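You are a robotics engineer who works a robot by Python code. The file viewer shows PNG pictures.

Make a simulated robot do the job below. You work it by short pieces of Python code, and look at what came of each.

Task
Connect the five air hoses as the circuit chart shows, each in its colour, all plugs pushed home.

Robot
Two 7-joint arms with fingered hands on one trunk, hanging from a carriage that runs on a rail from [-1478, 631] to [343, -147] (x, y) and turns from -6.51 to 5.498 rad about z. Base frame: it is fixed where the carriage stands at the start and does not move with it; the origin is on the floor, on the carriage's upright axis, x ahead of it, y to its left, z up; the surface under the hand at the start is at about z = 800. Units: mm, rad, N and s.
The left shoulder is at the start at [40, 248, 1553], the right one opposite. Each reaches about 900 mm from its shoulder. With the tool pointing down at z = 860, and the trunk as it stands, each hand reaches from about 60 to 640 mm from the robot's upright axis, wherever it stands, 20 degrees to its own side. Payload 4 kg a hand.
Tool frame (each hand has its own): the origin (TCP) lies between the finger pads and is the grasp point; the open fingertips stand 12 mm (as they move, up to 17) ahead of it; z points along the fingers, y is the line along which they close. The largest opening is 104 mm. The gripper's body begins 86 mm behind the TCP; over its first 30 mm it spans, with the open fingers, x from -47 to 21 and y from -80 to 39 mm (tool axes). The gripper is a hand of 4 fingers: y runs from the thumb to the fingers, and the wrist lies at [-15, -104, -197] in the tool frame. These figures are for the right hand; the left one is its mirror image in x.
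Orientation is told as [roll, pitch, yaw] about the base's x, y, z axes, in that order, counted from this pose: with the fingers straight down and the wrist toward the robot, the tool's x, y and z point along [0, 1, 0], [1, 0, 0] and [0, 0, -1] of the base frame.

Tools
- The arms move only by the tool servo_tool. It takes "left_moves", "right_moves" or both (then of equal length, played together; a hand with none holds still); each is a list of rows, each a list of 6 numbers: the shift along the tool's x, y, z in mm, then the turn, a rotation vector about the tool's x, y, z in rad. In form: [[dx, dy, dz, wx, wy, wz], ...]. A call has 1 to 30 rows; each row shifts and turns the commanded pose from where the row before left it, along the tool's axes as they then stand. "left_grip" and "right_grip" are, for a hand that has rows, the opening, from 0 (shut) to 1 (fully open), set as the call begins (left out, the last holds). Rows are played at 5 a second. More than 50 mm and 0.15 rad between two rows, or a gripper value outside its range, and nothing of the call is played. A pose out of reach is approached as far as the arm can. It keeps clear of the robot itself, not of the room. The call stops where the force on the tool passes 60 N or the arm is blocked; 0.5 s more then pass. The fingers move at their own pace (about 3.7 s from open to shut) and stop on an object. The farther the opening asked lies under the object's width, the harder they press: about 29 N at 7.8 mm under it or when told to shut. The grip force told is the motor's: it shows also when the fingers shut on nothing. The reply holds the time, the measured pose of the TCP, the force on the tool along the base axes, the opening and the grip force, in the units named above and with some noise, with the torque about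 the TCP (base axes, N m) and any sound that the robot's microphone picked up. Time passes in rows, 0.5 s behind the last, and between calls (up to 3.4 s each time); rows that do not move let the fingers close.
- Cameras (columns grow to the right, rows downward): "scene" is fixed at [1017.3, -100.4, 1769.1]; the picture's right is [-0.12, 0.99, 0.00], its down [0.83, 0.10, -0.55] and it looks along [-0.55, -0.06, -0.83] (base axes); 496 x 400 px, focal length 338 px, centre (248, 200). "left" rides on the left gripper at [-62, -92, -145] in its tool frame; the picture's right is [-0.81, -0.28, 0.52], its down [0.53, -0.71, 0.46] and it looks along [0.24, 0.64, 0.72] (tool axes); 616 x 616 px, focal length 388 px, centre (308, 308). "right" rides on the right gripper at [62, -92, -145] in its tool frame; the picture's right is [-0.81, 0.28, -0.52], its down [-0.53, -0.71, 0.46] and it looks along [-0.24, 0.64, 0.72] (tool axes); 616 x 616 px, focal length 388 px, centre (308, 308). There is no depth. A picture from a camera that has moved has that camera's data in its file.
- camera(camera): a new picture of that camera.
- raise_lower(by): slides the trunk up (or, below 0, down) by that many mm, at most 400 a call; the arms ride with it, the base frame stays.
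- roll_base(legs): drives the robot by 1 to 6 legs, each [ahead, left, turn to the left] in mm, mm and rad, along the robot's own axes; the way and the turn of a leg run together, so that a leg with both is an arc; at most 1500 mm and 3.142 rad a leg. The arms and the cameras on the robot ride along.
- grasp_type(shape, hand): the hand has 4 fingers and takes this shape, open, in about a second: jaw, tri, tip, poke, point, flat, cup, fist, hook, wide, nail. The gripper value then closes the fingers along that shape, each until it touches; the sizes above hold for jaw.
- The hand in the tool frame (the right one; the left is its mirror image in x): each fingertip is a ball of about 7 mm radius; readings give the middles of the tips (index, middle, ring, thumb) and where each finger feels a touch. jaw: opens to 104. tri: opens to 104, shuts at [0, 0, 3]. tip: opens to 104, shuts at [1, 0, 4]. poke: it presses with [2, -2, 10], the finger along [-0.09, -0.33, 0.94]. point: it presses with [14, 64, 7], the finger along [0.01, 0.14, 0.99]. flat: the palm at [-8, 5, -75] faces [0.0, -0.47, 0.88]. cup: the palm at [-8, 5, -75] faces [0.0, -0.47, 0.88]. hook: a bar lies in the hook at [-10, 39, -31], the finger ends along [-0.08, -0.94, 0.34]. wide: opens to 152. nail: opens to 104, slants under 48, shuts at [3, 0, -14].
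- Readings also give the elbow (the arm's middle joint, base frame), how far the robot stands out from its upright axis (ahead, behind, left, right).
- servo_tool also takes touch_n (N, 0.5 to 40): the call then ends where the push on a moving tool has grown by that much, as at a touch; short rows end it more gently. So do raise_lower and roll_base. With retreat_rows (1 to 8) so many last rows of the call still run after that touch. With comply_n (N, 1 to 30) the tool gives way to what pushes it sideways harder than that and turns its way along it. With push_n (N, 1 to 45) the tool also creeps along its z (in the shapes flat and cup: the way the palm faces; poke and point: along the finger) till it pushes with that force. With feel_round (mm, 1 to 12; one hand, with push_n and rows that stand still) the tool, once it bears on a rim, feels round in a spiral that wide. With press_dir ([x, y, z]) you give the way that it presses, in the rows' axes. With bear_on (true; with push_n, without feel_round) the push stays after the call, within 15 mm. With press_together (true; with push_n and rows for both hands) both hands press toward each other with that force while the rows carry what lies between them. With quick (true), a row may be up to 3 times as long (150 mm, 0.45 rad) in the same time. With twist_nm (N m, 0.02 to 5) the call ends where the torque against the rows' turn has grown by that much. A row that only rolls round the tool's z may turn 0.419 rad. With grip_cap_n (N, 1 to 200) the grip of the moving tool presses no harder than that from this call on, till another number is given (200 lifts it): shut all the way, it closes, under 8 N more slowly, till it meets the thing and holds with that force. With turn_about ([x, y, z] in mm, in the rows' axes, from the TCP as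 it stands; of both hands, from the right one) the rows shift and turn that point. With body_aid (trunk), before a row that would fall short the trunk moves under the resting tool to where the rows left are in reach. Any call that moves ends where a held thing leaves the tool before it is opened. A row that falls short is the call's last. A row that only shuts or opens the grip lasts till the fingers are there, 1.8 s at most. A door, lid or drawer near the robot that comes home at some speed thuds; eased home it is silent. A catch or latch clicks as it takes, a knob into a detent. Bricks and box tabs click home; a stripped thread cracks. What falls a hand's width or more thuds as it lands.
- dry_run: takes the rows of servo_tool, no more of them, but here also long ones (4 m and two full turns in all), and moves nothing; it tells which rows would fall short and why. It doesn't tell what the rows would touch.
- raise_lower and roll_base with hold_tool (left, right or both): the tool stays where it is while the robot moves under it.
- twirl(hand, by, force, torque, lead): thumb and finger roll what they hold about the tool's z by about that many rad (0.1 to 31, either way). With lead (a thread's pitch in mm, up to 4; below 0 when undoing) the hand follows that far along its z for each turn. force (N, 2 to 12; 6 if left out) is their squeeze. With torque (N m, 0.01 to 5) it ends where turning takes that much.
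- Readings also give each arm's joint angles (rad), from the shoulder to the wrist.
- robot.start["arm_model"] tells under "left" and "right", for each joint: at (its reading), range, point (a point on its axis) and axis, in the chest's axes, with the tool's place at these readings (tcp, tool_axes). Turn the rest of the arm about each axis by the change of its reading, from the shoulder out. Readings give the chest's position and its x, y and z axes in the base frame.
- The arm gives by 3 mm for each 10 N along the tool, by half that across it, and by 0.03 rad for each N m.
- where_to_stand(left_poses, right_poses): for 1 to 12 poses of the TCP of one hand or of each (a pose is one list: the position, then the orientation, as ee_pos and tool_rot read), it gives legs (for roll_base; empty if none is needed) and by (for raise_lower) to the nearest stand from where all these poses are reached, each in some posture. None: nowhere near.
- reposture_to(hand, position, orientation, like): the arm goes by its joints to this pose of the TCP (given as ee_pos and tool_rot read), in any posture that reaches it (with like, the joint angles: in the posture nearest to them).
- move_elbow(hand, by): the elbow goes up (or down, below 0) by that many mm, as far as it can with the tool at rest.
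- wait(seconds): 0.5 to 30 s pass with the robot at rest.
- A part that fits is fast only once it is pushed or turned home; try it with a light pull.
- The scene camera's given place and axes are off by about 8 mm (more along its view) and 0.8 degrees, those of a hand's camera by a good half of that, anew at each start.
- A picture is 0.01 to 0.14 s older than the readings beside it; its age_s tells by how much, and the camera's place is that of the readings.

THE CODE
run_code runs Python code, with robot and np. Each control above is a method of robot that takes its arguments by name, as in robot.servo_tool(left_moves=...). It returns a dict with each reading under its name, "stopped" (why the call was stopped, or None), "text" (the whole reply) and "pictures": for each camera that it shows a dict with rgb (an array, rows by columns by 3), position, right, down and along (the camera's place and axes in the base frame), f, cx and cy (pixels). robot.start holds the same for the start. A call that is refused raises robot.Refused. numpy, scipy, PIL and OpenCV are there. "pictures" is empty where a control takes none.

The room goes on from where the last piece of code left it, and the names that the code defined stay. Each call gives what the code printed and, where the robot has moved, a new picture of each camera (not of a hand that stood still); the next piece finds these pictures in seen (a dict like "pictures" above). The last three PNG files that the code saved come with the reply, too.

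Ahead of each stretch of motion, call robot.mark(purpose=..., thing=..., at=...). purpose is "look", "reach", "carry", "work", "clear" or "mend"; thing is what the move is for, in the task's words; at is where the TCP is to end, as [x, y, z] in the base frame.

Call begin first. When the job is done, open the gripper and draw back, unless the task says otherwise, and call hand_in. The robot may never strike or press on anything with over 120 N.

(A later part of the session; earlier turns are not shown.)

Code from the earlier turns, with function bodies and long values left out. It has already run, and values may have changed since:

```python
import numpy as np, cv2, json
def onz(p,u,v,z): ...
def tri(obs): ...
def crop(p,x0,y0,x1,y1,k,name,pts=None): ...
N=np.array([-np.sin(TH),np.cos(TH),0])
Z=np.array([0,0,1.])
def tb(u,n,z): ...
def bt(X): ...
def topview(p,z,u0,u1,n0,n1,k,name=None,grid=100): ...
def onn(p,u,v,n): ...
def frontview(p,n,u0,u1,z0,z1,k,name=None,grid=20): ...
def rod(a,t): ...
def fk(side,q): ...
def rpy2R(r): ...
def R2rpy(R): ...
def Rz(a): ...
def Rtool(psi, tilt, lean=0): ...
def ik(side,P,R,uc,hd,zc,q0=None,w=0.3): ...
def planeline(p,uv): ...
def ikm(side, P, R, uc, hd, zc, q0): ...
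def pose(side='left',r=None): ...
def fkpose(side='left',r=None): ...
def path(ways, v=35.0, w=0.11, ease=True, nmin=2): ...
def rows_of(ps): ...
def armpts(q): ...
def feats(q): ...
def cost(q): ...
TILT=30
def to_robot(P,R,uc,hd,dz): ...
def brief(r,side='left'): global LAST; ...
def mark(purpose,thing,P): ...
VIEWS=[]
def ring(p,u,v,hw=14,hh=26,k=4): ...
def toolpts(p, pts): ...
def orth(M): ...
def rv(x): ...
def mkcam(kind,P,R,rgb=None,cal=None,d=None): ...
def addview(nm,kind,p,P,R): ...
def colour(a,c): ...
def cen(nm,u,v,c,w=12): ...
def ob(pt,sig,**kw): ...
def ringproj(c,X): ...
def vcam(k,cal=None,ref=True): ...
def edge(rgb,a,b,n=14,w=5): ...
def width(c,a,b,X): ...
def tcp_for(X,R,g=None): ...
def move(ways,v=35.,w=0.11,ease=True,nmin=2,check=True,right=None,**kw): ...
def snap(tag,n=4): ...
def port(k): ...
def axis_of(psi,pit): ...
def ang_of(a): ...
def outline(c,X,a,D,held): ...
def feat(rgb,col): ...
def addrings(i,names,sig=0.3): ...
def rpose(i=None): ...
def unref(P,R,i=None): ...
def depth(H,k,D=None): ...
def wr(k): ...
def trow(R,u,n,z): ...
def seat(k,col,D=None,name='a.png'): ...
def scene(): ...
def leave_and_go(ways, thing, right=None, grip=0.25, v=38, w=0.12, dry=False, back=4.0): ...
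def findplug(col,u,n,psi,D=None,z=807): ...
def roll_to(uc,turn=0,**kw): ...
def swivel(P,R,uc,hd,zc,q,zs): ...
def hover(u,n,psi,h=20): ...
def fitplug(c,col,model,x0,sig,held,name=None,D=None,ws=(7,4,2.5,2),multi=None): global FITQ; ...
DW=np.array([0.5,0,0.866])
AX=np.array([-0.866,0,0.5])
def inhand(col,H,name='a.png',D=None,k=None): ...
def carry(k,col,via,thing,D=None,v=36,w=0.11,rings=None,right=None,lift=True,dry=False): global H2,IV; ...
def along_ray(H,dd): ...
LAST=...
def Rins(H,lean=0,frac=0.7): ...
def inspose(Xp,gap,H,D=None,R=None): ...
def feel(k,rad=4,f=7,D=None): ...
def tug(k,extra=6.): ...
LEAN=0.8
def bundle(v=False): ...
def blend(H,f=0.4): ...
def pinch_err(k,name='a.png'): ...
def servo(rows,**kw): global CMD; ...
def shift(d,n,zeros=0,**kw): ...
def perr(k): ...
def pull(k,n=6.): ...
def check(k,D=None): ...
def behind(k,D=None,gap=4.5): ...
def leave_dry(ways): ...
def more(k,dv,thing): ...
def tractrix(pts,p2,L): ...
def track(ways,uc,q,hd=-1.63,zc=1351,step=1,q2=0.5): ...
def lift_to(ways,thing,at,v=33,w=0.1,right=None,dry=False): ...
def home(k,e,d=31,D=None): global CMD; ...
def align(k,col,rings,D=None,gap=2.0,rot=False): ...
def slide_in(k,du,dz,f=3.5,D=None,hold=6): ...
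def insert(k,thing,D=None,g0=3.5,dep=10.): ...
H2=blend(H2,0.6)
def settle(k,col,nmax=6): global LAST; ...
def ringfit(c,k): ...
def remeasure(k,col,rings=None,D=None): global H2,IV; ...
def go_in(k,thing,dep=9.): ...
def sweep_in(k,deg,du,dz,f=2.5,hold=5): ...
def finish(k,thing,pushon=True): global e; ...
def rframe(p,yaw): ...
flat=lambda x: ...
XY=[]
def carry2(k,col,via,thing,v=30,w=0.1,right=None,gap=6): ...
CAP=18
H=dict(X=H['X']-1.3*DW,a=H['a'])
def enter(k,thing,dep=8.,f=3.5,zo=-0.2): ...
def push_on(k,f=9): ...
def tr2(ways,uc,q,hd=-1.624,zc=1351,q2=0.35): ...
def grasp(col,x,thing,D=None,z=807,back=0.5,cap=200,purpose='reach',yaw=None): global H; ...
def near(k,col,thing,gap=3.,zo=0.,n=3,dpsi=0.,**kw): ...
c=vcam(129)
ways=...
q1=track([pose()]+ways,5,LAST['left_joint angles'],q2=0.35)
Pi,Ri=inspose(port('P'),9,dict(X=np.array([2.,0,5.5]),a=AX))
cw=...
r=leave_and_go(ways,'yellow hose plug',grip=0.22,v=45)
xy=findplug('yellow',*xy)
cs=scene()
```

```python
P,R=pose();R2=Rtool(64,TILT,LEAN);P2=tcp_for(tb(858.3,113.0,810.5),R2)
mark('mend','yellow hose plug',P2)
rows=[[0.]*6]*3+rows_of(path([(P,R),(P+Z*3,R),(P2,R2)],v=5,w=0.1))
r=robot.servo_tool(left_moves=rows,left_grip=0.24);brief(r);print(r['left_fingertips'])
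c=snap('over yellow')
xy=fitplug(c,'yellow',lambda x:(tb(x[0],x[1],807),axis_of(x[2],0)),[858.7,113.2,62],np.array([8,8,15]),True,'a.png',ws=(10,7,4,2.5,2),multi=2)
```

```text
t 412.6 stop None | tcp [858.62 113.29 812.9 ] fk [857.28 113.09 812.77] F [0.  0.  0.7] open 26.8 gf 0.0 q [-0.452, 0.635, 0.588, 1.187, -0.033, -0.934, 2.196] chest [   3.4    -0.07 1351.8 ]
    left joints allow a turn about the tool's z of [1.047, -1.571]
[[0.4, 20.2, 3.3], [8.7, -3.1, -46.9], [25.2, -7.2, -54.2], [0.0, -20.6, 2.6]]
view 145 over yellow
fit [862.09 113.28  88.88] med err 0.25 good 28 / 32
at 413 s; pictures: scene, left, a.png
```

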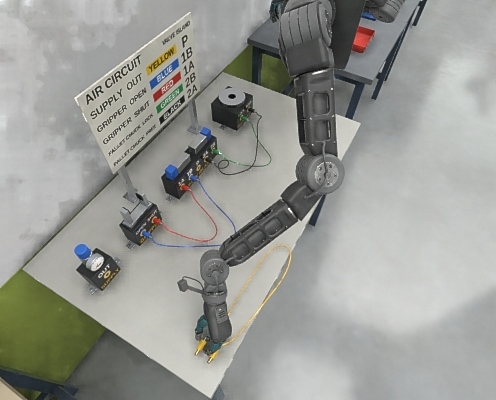

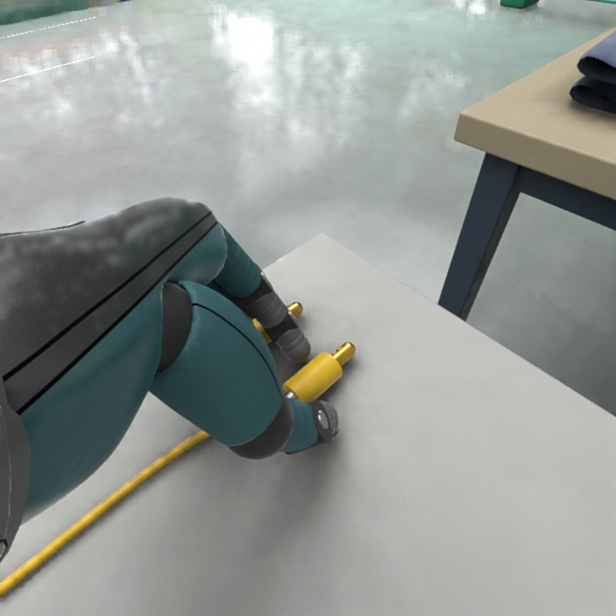

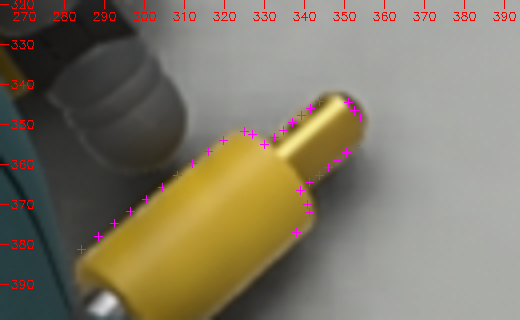

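```python
P,R=pose();R2=Rtool(83,TILT,LEAN);X=tb(xy[0],xy[1],805.)-axis_of(xy[2],0)*0.3
w=(tcp_for(X,R2),R2);mark('mend','yellow hose plug',w[0]+Z*3)
r=move([(w[0]+Z*7,R2),w],v=4,w=0.1,touch_n=4);print(r['left_fingertips'])
c=snap('down yellow')
xy=fitplug(c,'yellow',lambda x:(tb(x[0],x[1],807),axis_of(x[2],0)),xy,np.array([8,8,15]),True,'a.png',multi=2)
P,R=pose();print(R.T@(tb(xy[0],xy[1],807)-P))
```

```text
t 414.8 stop stopped in row 8 (left hand): the force on the tool changed by as much as was asked; the commanded pose now lies on the row's line, as far along as the tool got | tcp [859.29 114.78 812.7 ] fk [858.63 115.46 811.89] F [ 0.46 -0.57  0.6 ] open 26.8 gf 0.0 q [-0.26, 0.637, 0.564, 1.07, -0.131, -1.173, 2.377] chest [   3.4    -0.07 1351.9 ]
    left_touch [None, None, None, [5.6, -22.3, 10.3]]
    left joints allow a turn about the tool's z of [1.92, -1.396]
    stopped in row 8 (left hand) the force on the tool changed by as much as was asked; the commanded pose now lies on the row's line, as far along as the tool got
[[0.4, 20.2, 3.3], [8.7, -3.1, -46.9], [25.2, -7.2, -54.2], [0.1, -20.3, 2.8]]
view 146 down yellow
fit [861.18 113.17  89.25] med err 0.3 good 29 / 32
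[ 1.02 -1.26  6.  ]
at 415 s; pictures: scene, left, a.png
```

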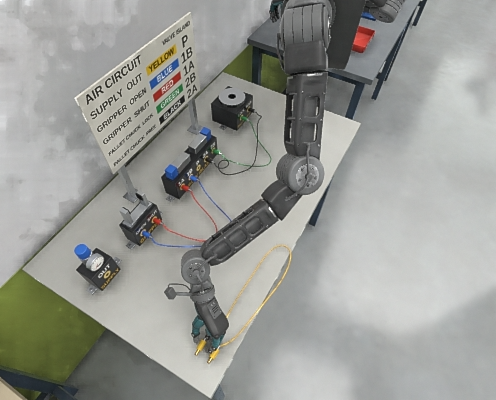

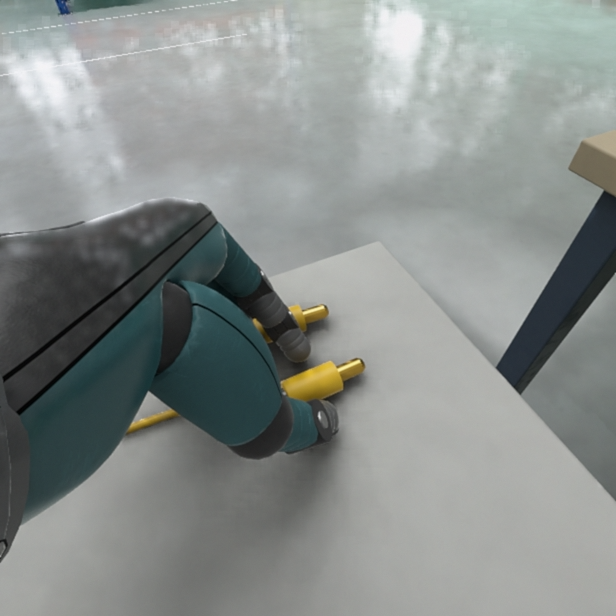

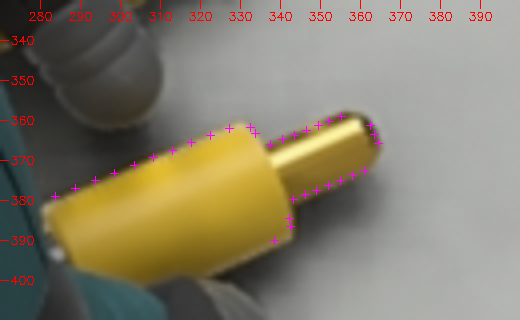

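```python
def pinch(col,x,du=0,dn=0,cap=None):
    global H
    P,R=pose()
    r=robot.servo_tool(left_moves=[trow(R,du/3,dn/3,-0.5)]*3+[[0]*6]*5,left_grip=0.0,grip_cap_n=cap or CAP);brief(r);print(r['left_fingertips'])
    c=snap('gripped '+col)
    y=fitplug(c,col,lambda x:(tb(x[0],x[1],807),axis_of(x[2],0)),x,np.array([5,5,12]),True,'a.png',multi=2)
    P,R=pose();H=dict(X=R.T@(tb(y[0],y[1],807)-P),a=R.T@axis_of(y[2],0));print(H,'depth',H['X']@DW)
pinch('yellow',xy,1.0,-0.6)
```

```text
t 417.4 stop None | tcp [860.8  113.79 811.4 ] fk [858.2  114.82 810.78] F [-0.31  0.74  2.  ] open 12.0 gf 18.1 q [-0.257, 0.635, 0.562, 1.068, -0.134, -1.173, 2.379] chest [   3.58    0.01 1351.9 ]
    left_mean force [0.07, 1.07, 2.69]
    left_touch [[0.2, 8.1, 4.0], None, None, [0.2, -6.1, 3.2]]
    right_mean force [-0.29, -0.11, 0.19]
    left joints allow a turn about the tool's z of [1.92, -1.396]
[[-1.1, 12.6, 2.8], [8.1, -2.1, -58.8], [25.1, -4.2, -65.3], [0.0, -11.0, 1.9]]
view 147 gripped yellow
fit [863.29 114.65  82.37] med err 0.47 good 26 / 32
{'X': array([0.14, 1.25, 4.97]), 'a': array([-0.87, -0.  ,  0.5 ])} depth 4.376732320608714
at 417 s; pictures: scene, left, a.png
```

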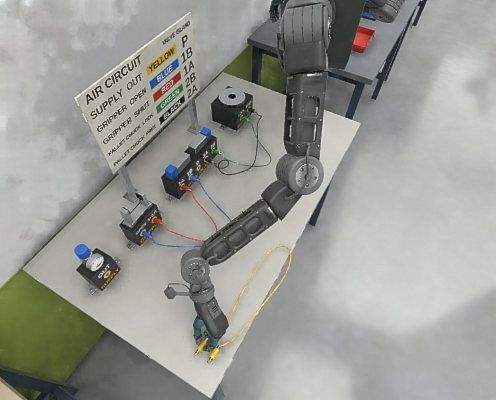

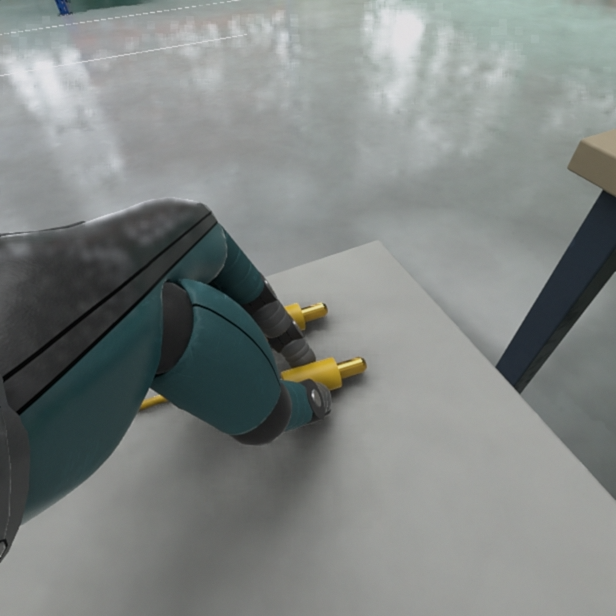

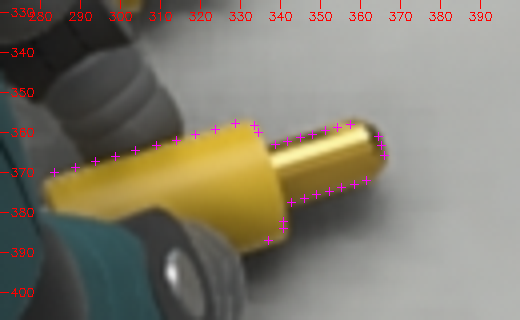

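```python
k='P';col='yellow';thing='yellow hose plug to P'
P,R=pose()
Pi,Ri=inspose(port(k),11,dict(X=H['X']+DW*0.6,a=np.array([-.875,0.0,.484])))
cw=[(P+tb(-2,-12,26),R),(tb(800,-5,875),Rtool(68,TILT,LEAN)),(tb(680,-100,905),Rtool(46,TILT,LEAN)),(tb(540,-135,908),Rtool(23,TILT,LEAN)),(tb(400,-140,892),Rtool(4,TILT,LEAN)),(Pi+N*24+Z*4,Ri),(Pi,Ri)]
r=lift_to(cw,thing,Pi,v=30)
print(r['left_fingertips'])
cs=scene();topview(cs,805,-60,960,-300,220,1.2,'top.png',100)
if not r['stopped']:
    settle(k,col);remeasure(k,col)
```

```text
27 rows every row is in reach

t 423.2 stop None | tcp [ 380.34 -178.87  853.9 ] fk [ 380.16 -179.65  854.74] F [-0.13  0.05  0.3 ] open 11.2 gf 8.0 q [-0.773, 0.433, -0.251, 2.227, -0.682, -1.101, 2.138] chest [   4.52   -0.9  1353.3 ]
    left_touch [[-0.7, 7.8, 3.9], None, None, [0.6, -6.9, 4.4]]
    left joints allow a turn about the tool's z of [2.618, -1.396]
[ 310.76  265.3  1118.4 ]
[[-1.1, 12.6, 2.8], [8.1, -2.1, -58.8], [25.1, -4.2, -65.3], [-0.6, -11.4, 3.1]]
view 148 w
423.7 [-25.1    3.13  19.62] 8.1 [-0.6, -11.4, 3.1]
view 149 w
424.2 [-25.13   3.08  19.55] 8.0 [-0.6, -11.4, 3.1]
view 150 pre P
ring offset [-0.25 -0.5 ] pose fix [-0.22 -0.06 -0.17]
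fit [ 1.01  1.29  2.72  5.05 -0.09] med err 0.2 good 29 / 32
plug psi,pitch [5.1 1.9] tip [ 383.46 -210.06  849.03]
port [ 383.21 -219.64  843.87] tip-port [0.25 9.57 5.16]
{'X': array([-0.09,  0.61,  6.6 ]), 'a': array([-0.89,  0.09,  0.46])}
at 424 s; pictures: scene, left, top.png, a.png
```

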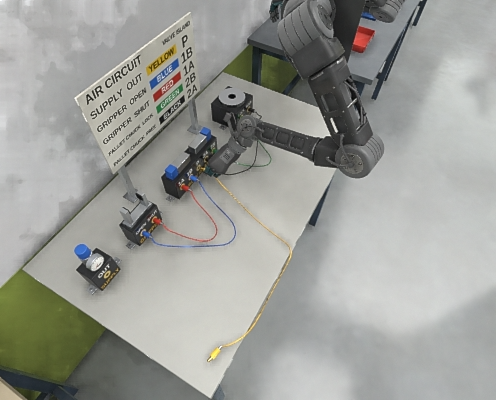

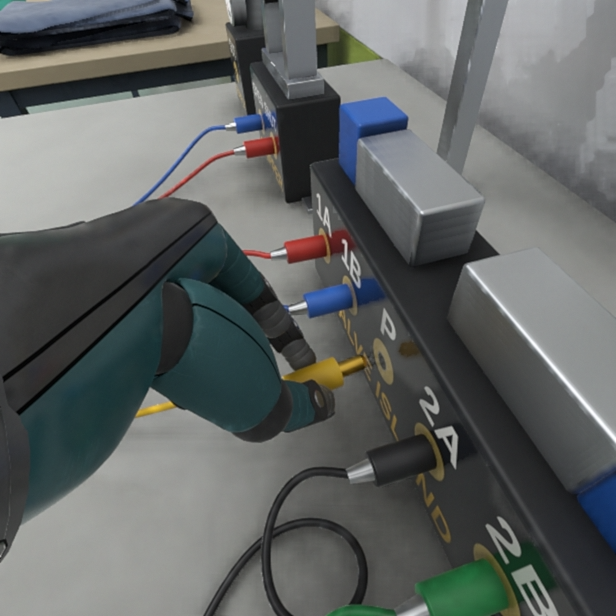

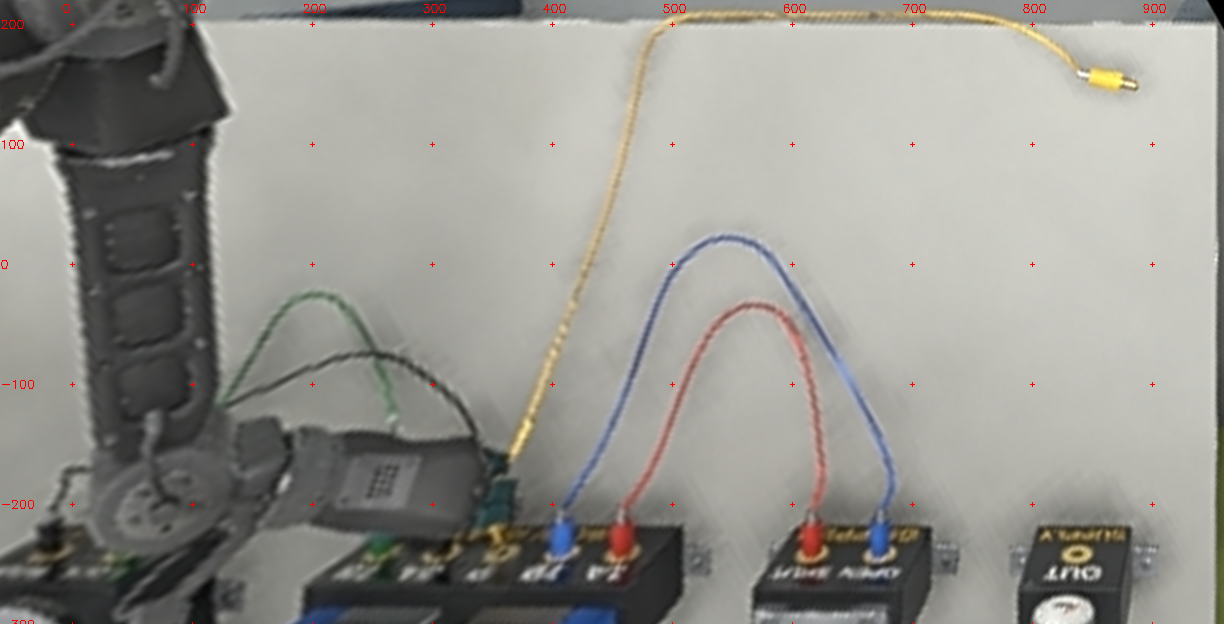

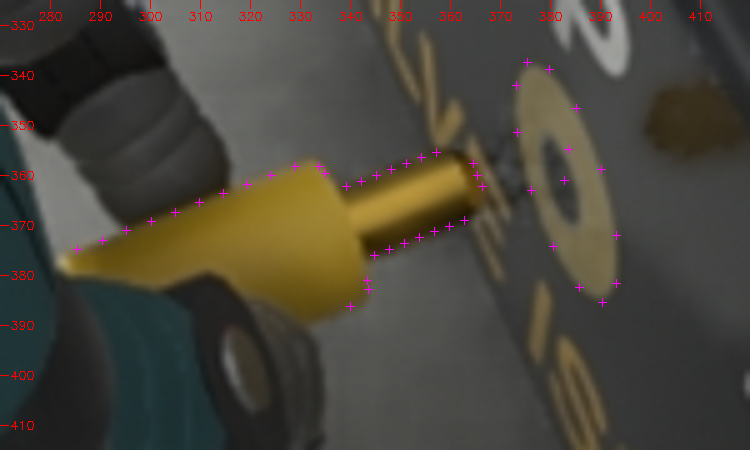

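```python
near(k,col,thing,gap=3.5,zo=0.7,dpsi=-2)
```

```text
before [0.25 9.57 5.16]
t 425.2 stop None | tcp [ 383.01 -185.89  849.3 ] fk [ 384.52 -186.93  848.89] F [ 0.04 -0.09 -0.4 ] open 12.2 gf 8.1 q [-0.75, 0.449, -0.248, 2.201, -0.658, -1.073, 2.121] chest [   4.69   -1.04 1353.3 ]
    left_touch [[-1.0, 7.3, 4.1], None, None, [1.7, -7.6, 3.2]]
    left joints allow a turn about the tool's z of [2.443, -1.571]
[[-1.1, 12.6, 2.8], [8.1, -2.1, -58.8], [25.1, -4.2, -65.3], [-0.1, -11.8, 3.3]]
view 151 pre P
ring offset [ 1.75 -0.25] pose fix [ 0.18  0.85 -0.04]
fit [ 0.21  0.56  0.22  2.66 -0.14] med err 0.2 good 27 / 32
plug psi,pitch [ 1.1 -0.6] tip [ 383.94 -215.82  844.02]
port [ 383.21 -219.64  843.87] tip-port [0.73 3.82 0.15]
{'X': array([0.23, 0.29, 5.56]), 'a': array([-0.87,  0.05,  0.5 ])}
now [0.73 3.82 0.15]
at 425 s; pictures: scene, left, a.png
```

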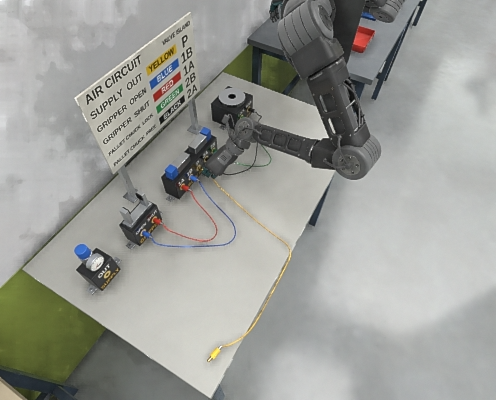

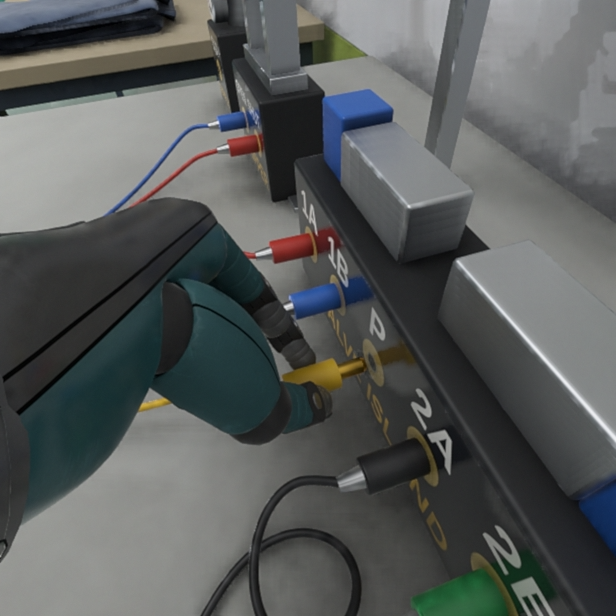

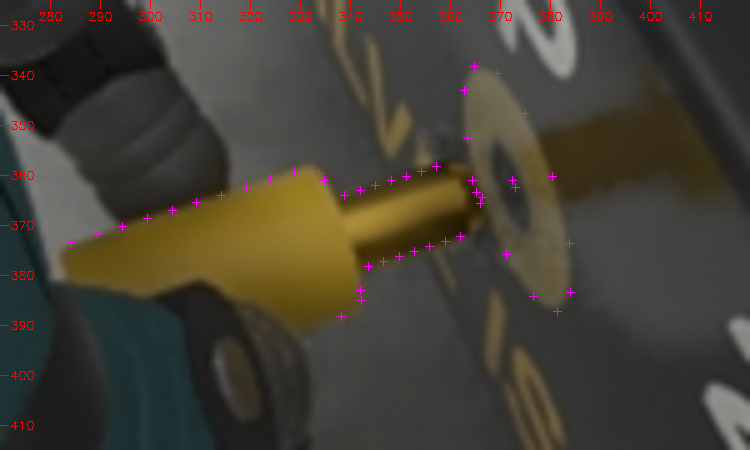

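```python
d=enter(k,thing,zo=0.3)
```

```text
t 426.9 stop stopped in row 6 (left hand): the force on the tool changed by as much as was asked; the commanded pose now lies on the row's line, as far along as the tool got | tcp [ 384.84 -189.67  847.8 ] fk [ 384.91 -189.86  846.63] F [0.07 3.4  0.1 ] open 11.0 gf 13.7 q [-0.731, 0.454, -0.257, 2.19, -0.649, -1.082, 2.122] chest [   4.58   -0.54 1353.4 ]
    left_touch [[-1.0, 8.1, 3.4], None, None, [1.3, -5.8, 3.1]]
    left joints allow a turn about the tool's z of [2.443, -1.571]
    stopped in row 6 (left hand) the force on the tool changed by as much as was asked; the commanded pose now lies on the row's line, as far along as the tool got
depth [ 2.55  0.04 -1.41] [[-0.2, 11.8, 4.2], [8.1, -2.1, -58.8], [25.1, -4.2, -65.3], [-0.1, -11.8, 3.3]]
view 152 in P
at 427 s; pictures: scene, left, c.png
```

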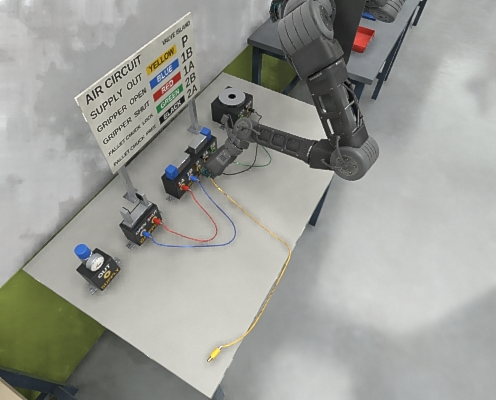

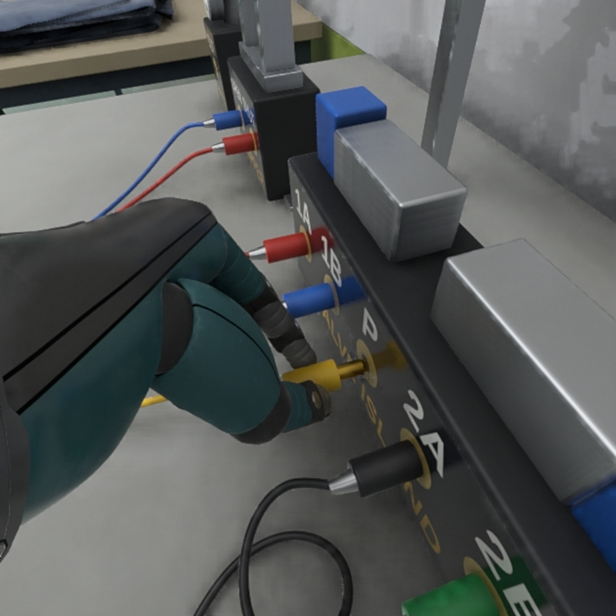

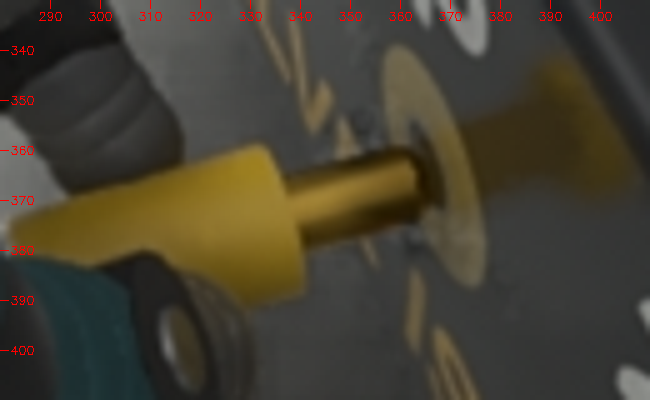

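```python
remeasure(k,col)
crop(vcam(len(VIEWS)-1),330,335,400,391,12,'b.png')
```

```text
view 153 pre P
ring offset [ 0.5 -3. ] pose fix [-0.95  0.61 -0.94]
fit [-0.05  0.6   0.14 -0.26 -0.25] med err 0.19 good 28 / 32
plug psi,pitch [-1.8 -0.8] tip [ 383.54 -219.56  841.47]
port [ 383.21 -219.64  843.87] tip-port [ 0.33  0.07 -2.4 ]
{'X': array([0.48, 0.62, 5.47]), 'a': array([-0.87, -0.  ,  0.5 ])}
at 427 s; pictures: a.png, b.png
```

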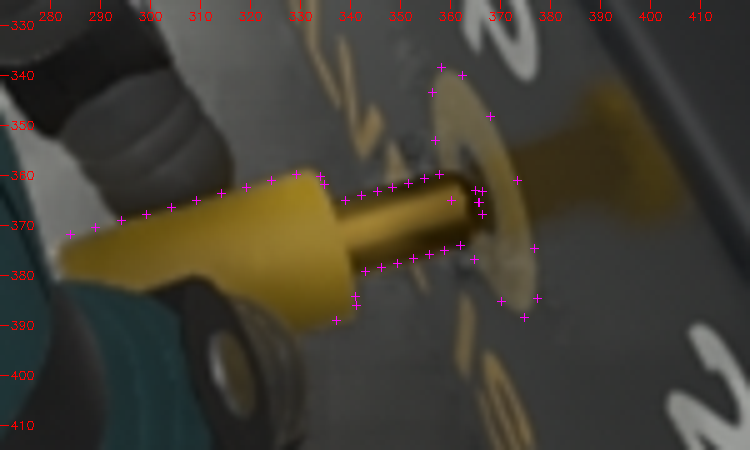

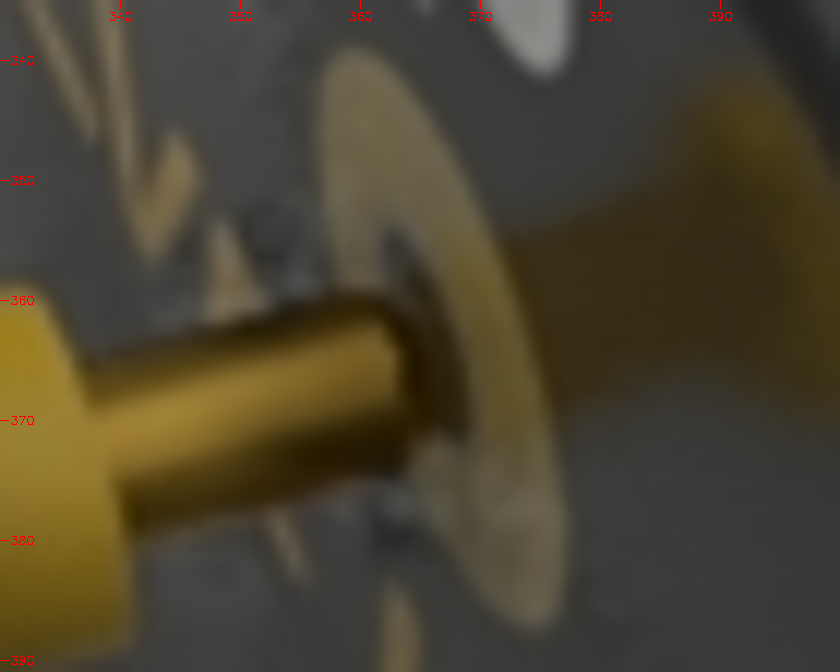

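```python
P,R=pose();mark('work',thing,P+tb(0,-5,2.5))
d=slide_in(k,-0.3,2.9,f=3.0,hold=5);print(LAST['left_fingertips'])
```

```text
t 428.9 stop None | tcp [ 384.87 -189.99  848.3 ] fk [ 383.91 -190.06  849.54] F [-0.55  3.57  0.  ] open 11.1 gf 17.8 q [-0.733, 0.452, -0.258, 2.199, -0.651, -1.089, 2.117] chest [   4.67   -0.5  1353.4 ]
    left_mean force [1.08, 2.39, -0.46]
    left_touch [[0.1, 8.0, 5.2], None, None, [0.1, -6.4, 3.2]]
    right_mean force [-0.11, 0.07, 0.01]
    left joints allow a turn about the tool's z of [2.443, -1.571]
depth [ 0.36 -0.24 -1.9 ]
view 154 slid P
[[-0.5, 12.1, 2.8], [8.1, -2.1, -58.8], [25.1, -4.2, -65.3], [-0.6, -10.3, 3.1]]
at 429 s; pictures: scene, a.png
```

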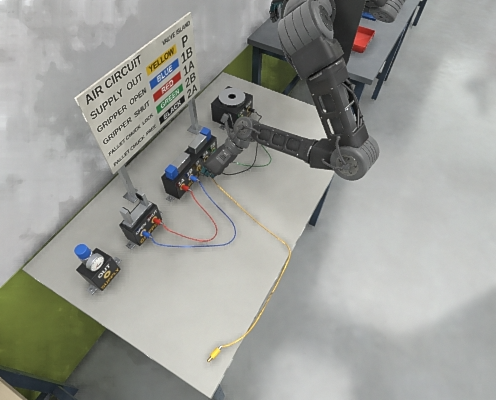

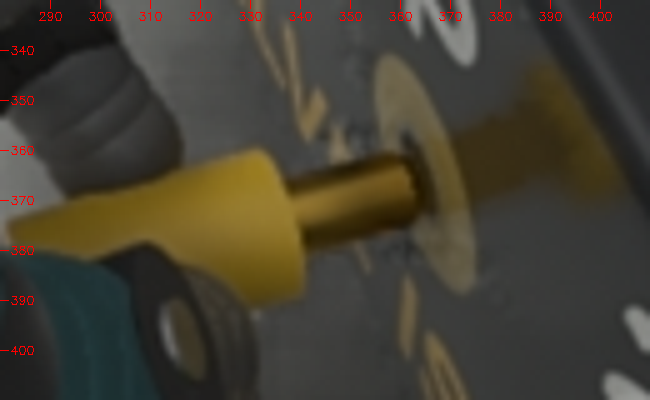

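```python
remeasure(k,col)
crop(vcam(len(VIEWS)-1),330,335,400,391,12,'b.png')
```

```text
view 155 pre P
ring offset [-0.5  -2.25] pose fix [-0.84  0.06 -0.73]
fit [-0.1   1.46 -3.02  1.29 -0.34] med err 0.19 good 28 / 32
plug psi,pitch [-0.3 -3.9] tip [ 384.64 -220.33  839.77]
port [ 383.21 -219.64  843.87] tip-port [ 1.43 -0.69 -4.1 ]
{'X': array([0.96, 0.81, 6.19]), 'a': array([-0.84,  0.02,  0.54])}
at 429 s; pictures: a.png, b.png
```

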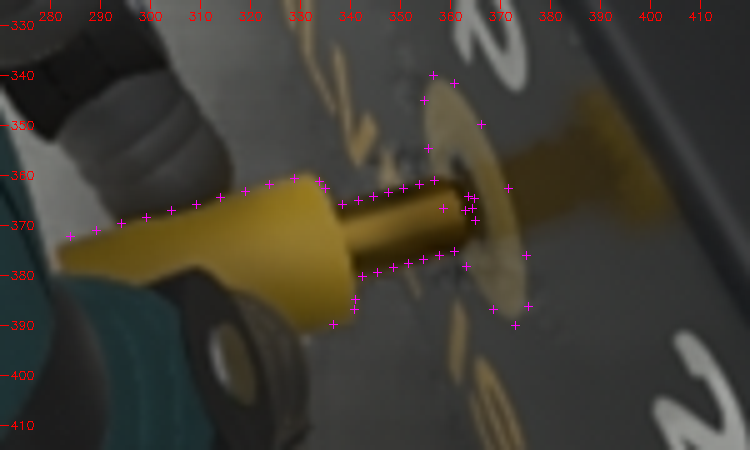

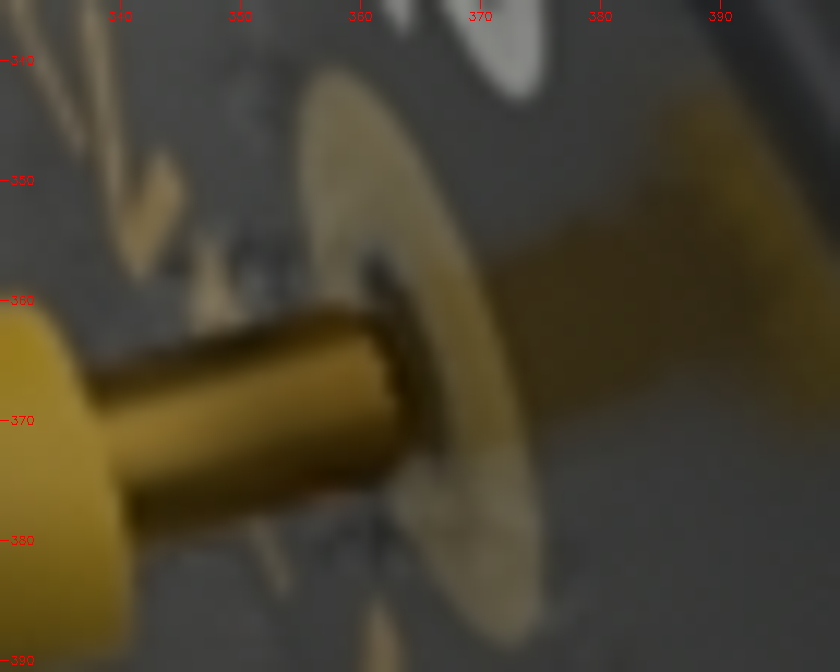

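```python
P,R=pose();mark('work',thing,P+tb(0,2,1))
r=servo([trow(R,0.3,2.0,0.4),trow(R,0.3,1.8,0.6)])
remeasure(k,col)
crop(vcam(len(VIEWS)-1),330,335,400,391,12,'b.png')
```

```text
t 429.6 stop None | tcp [ 385.6  -186.85  850.5 ] fk [ 385.45 -187.87  850.26] F [ 0.04 -0.85 -0.4 ] open 11.1 gf 17.9 q [-0.744, 0.457, -0.25, 2.204, -0.648, -1.082, 2.121] chest [   4.7    -0.82 1353.4 ]
    left_touch [[-0.7, 7.8, 5.2], None, None, [-0.2, -5.7, 4.2]]
    left joints allow a turn about the tool's z of [2.443, -1.571]
view 156 pre P
ring offset [-3.25 -1.25] pose fix [-0.92 -1.35 -0.48]
fit [ 0.74  1.04  1.28  1.57 -0.39] med err 0.2 good 28 / 32
plug psi,pitch [0.  0.5] tip [ 385.32 -219.52  844.81]
port [ 383.21 -219.64  843.87] tip-port [2.11 0.11 0.94]
{'X': array([0.01, 0.73, 6.24]), 'a': array([-0.88,  0.03,  0.48])}
at 430 s; pictures: scene, a.png, b.png
```

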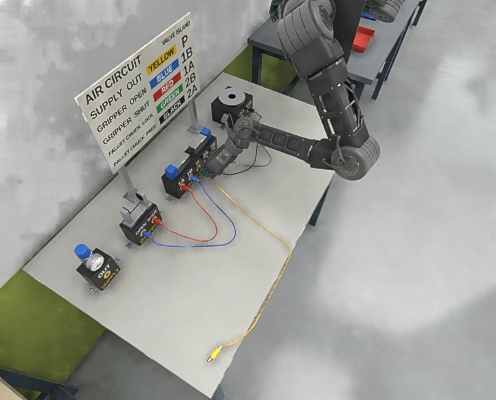

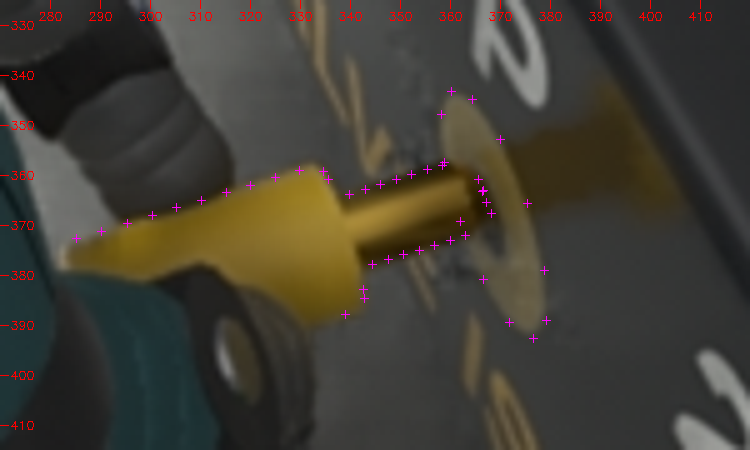

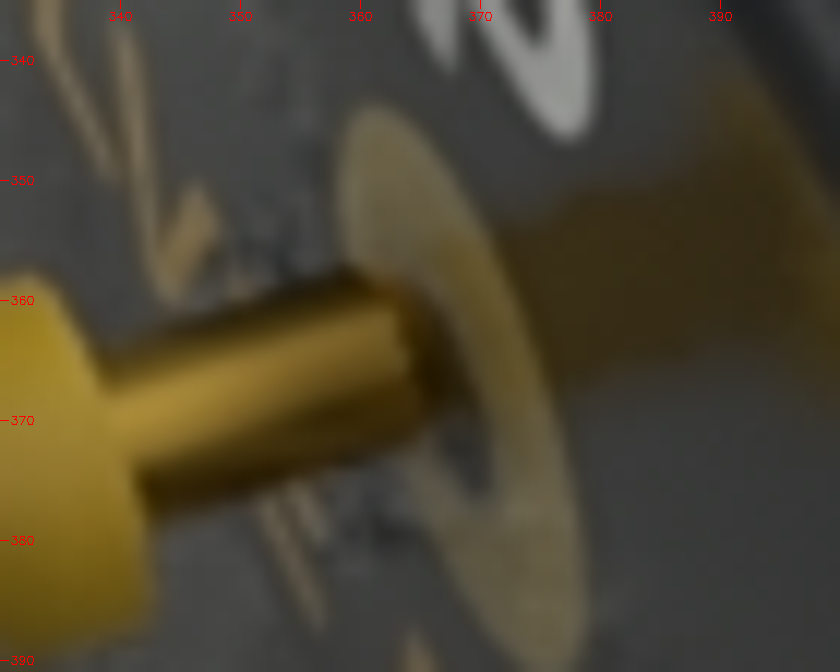

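```python
P,R=pose();mark('work',thing,P+tb(-1.6,-8,-0.7))
r=servo([trow(R,-1.6,0.3,-0.7),[0]*6]+[trow(R,0,-1.5,0)]*6,touch_n=3.5);d=depth(H2,k);print('depth',d,r['left_fingertips'])
c=snap('in '+k);crop(c,320,335,390,391,12,'c.png')
```

```text
t 431.4 stop stopped in row 8 (left hand): the held thing left the tool; the commanded pose is now the measured one | tcp [ 381.24 -195.23  851.3 ] fk [ 381.4  -196.54  851.45] F [ 0.39 -0.92  0.1 ] open 6.3 gf 0.0 q [-0.719, 0.442, -0.264, 2.199, -0.649, -1.094, 2.105] chest [   4.69   -1.04 1353.4 ]
    left joints allow a turn about the tool's z of [2.443, -1.396]
    stopped in row 8 (left hand) the held thing left the tool; the commanded pose is now the measured one
depth [-2.25 -8.27  1.74] [[-0.6, 7.0, 3.0], [8.5, -4.0, -54.1], [25.4, -7.2, -61.3], [-1.0, -6.0, 1.0]]
view 157 in P
at 431 s; pictures: scene, left, c.png
```

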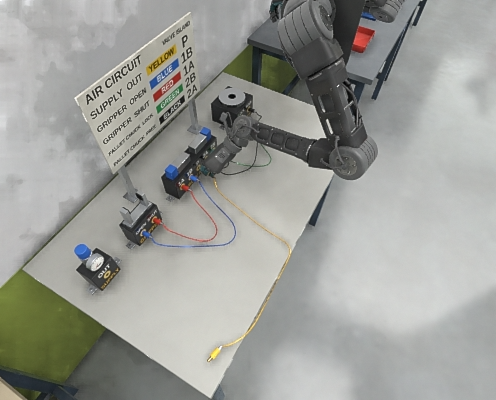

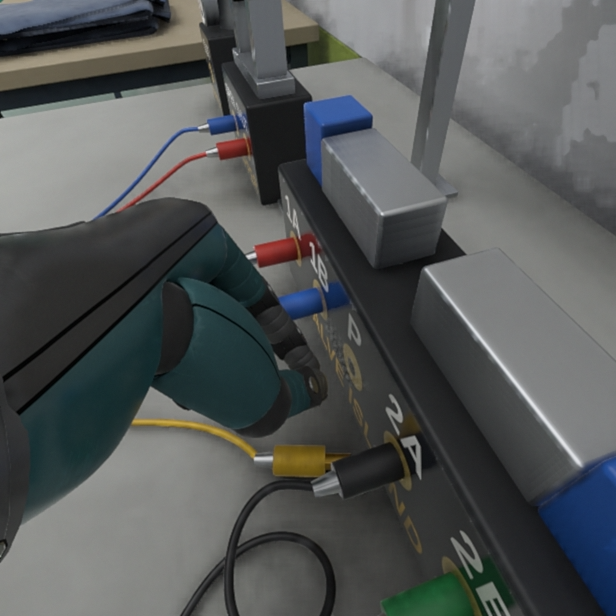

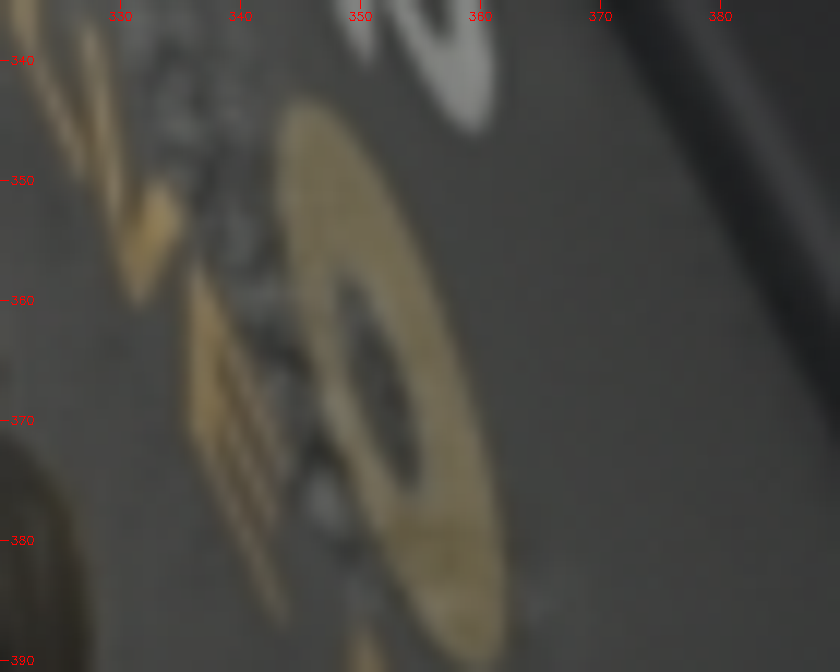

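```python
c=snap('fallen yellow')
x0=bt(onz(c,299,461,807));print(x0)
x=fitplug(c,'yellow',lambda x:(tb(x[0],x[1],807),axis_of(x[2],0)),[x0[0],x0[1],-15],np.array([10,10,20]),False,'a.png',multi=2,ws=(7,4,2.5,2))
print([bt(onz(c,*p,802)).round(0) for p in [(250,452),(225,436),(190,426),(140,424)]])
print([bt(onz(c,*p,802)).round(0) for p in [(330,580),(310,545),(275,537),(240,550),(200,595)]])
cs=scene();topview(cs,805,200,600,-260,-20,3,'top.png',50)
crop(c,130,330,450,616,3,'b.png')
```

```text
view 158 fallen yellow
[ 361.73 -182.9   807.  ]
fit [ 361.73 -183.62  -20.37] med err 0.38 good 31 / 45
[array([ 377., -160.,  802.]), array([ 390., -148.,  802.]), array([ 403., -130.,  802.]), array([ 414., -103.,  802.])]
[array([ 310., -181.,  802.]), array([ 325., -177.,  802.]), array([ 334., -162.,  802.]), array([ 334., -145.,  802.]), array([ 323., -125.,  802.])]
at 431 s; pictures: a.png, top.png, b.png
```

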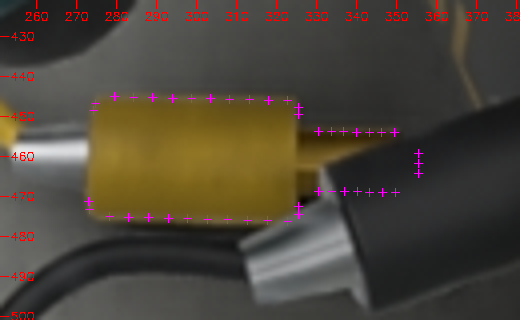

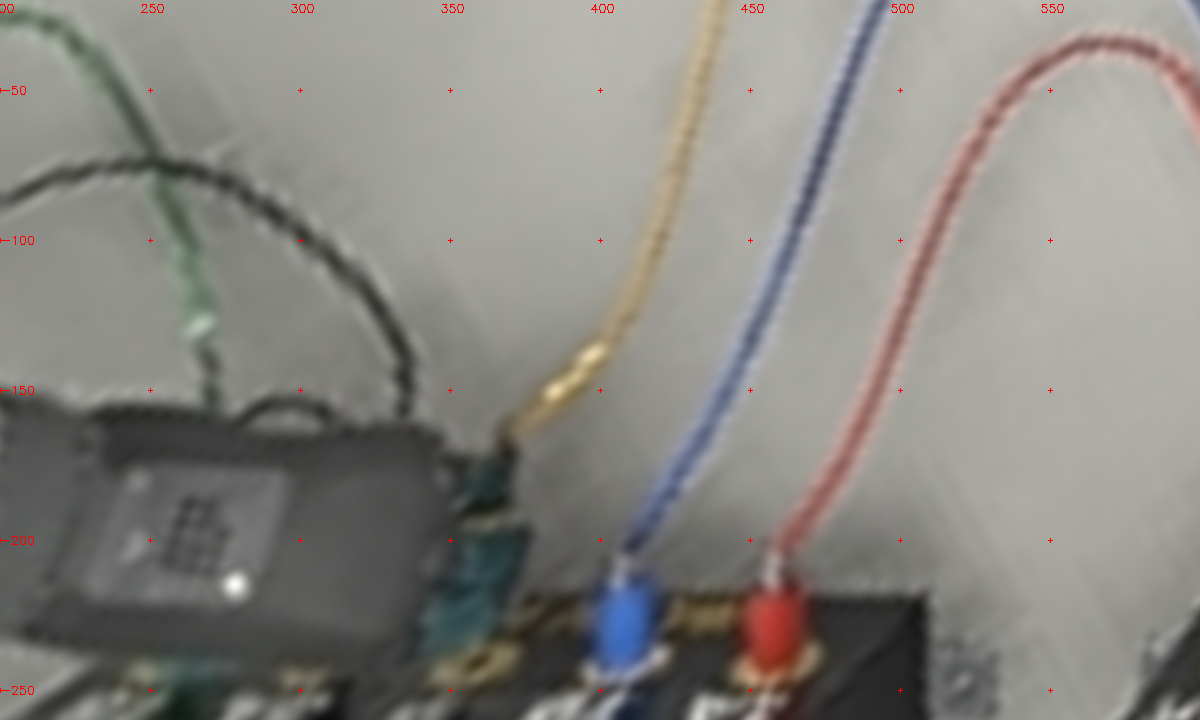

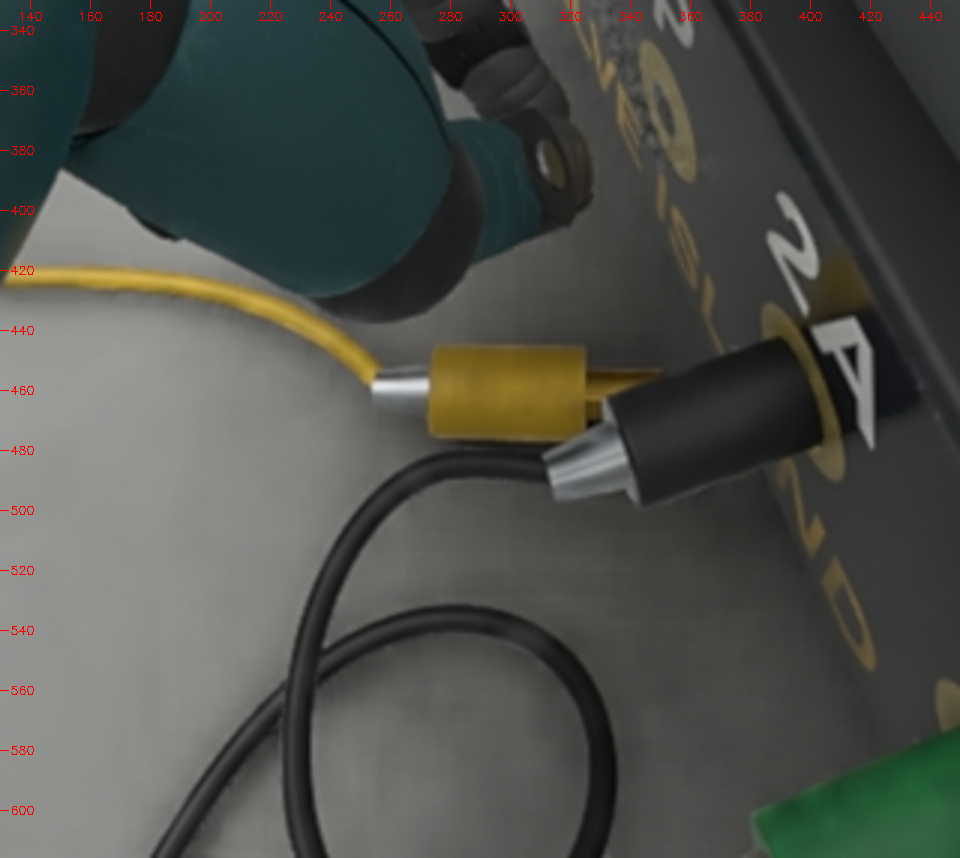

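```python
xy=x.copy()
w=hover(xy[0]+3,xy[1]+5,-24,14);P,R=pose()
ways=[(tb(379,-170,842),Rtool(-13,TILT,LEAN)),w]
track([pose()]+ways,5,LAST['left_joint angles'],q2=0.4)
mark('mend','yellow hose plug',w[0])
r=move(ways,v=8,w=0.07,left_grip=0.24,nmin=8);print(r['left_fingertips'])
xy=findplug('yellow',*xy)
```

```text
max step 0.11  min margin 0.29  min|q6| 0.70 err 0.0 [-0.84  0.61 -0.2   2.15 -0.57 -0.7   2.  ]
t 433.8 stop None | tcp [ 365.22 -177.07  823.6 ] fk [ 365.94 -177.54  824.29] F [ 0.25 -0.33 -0.1 ] open 23.7 gf 0.1 q [-0.815, 0.682, -0.25, 2.14, -0.59, -0.731, 2.086] chest [   4.74   -0.91 1353.3 ]
    left joints allow a turn about the tool's z of [5.236, -2.443]
[[-0.3, 19.0, 3.6], [8.6, -2.3, -46.9], [24.9, -6.7, -56.1], [-0.1, -19.2, 2.3]]
view 159 over yellow
fit [ 361.03 -183.39  -20.25] med err 0.16 good 24 / 32
at 434 s; pictures: scene, left, a.png
```

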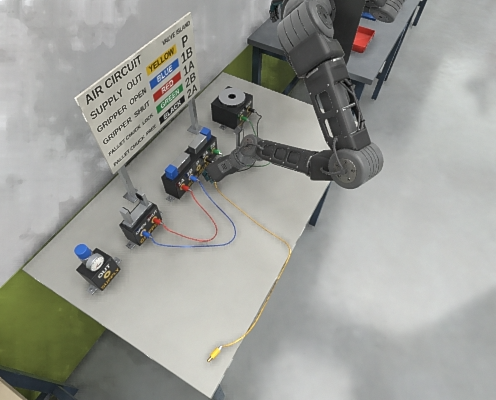

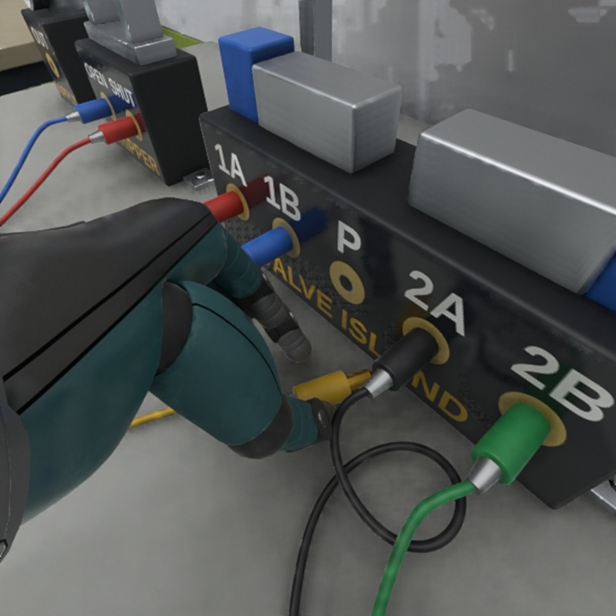

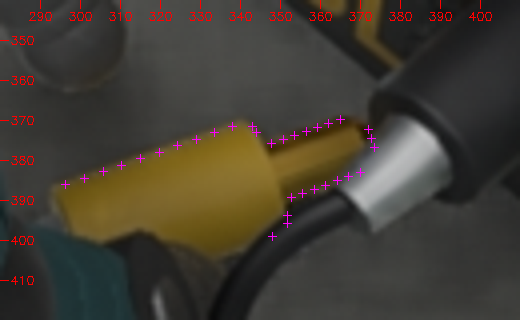

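```python
def setdown(col,x,yaw,thing,purpose='reach',back=-1.5):
    R2=Rtool(yaw,TILT,LEAN);X=tb(x[0],x[1],805.)-axis_of(x[2],0)*back
    w=(tcp_for(X,R2),R2);mark(purpose,thing,w[0]+Z*3)
    r=move([(w[0]+Z*8,R2),w],v=4.5,w=0.1,touch_n=4);print(r['left_fingertips'])
    c=snap('down '+col)
    y=fitplug(c,col,lambda x:(tb(x[0],x[1],807),axis_of(x[2],0)),x,np.array([8,8,15]),True,'b.png',multi=2)
    P,R=pose();e=bt(tb(y[0],y[1],807)-axis_of(y[2],0)*back-P-R@np.array([1,0,4.]));print('plug - pinch',e)
    return y,e
xy,e=setdown('yellow',xy,-24,'yellow hose plug','mend')
P,R=pose()
if P[2]<814.5 and np.hypot(e[0],e[1])<4.5 and LAST['left_grasp_force']<1:
    pinch('yellow',xy,np.clip(e[0]*0.6,-1.5,1.5),np.clip(e[1]*0.6,-1.5,1.5),cap=16)
```

```text
t 435.9 stop stopped in row 7 (left hand): the force on the tool changed by as much as was asked; the commanded pose now lies on the row's line, as far along as the tool got | tcp [ 362.5  -184.97  812.8 ] fk [ 363.19 -184.63  812.43] F [1.08 0.79 1.1 ] open 25.3 gf 0.1 q [-0.773, 0.651, -0.274, 2.096, -0.597, -0.721, 2.072] chest [   4.65   -0.95 1353.2 ]
    left_touch [[5.3, 20.0, 10.4], None, None, None]
    left joints allow a turn about the tool's z of [5.236, -2.443]
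    stopped in row 7 (left hand) the force on the tool changed by as much as was asked; the commanded pose now lies on the row's line, as far along as the tool got
[[-0.3, 19.0, 3.6], [8.6, -2.3, -46.9], [24.9, -6.7, -56.1], [-0.1, -19.2, 2.3]]
view 160 down yellow
fit [ 362.77 -184.29  -22.45] med err 0.42 good 18 / 32
plug - pinch [ 0.22  0.31 -1.84]
t 438.4 stop None | tcp [ 361.74 -183.45  813.6 ] fk [ 361.8  -184.48  812.46] F [-0.94  0.68  5.  ] open 6.7 gf 16.2 q [-0.775, 0.648, -0.274, 2.096, -0.6, -0.717, 2.073] chest [   4.65   -0.95 1353.3 ]
    left_mean force [-1.44, 1.43, 5.16]
    left_touch [[-1.3, 6.3, 5.6], None, None, [0.8, -8.8, 5.4]]
    right_mean force [-0.21, 0.03, 0.0]
    left joints allow a turn about the tool's z of [5.236, -2.443]
[[-2.7, 10.6, 4.6], [8.0, -2.1, -58.3], [25.7, -6.3, -64.5], [-0.4, -13.2, 3.0]]
view 161 gripped yellow
fit [ 361.42 -184.13  -28.95] med err 0.36 good 16 / 32
{'X': array([2.67, 0.08, 6.08]), 'a': array([-0.86, -0.08,  0.5 ])} depth 6.601929892368218
at 438 s; pictures: scene, left, b.png, a.png
```

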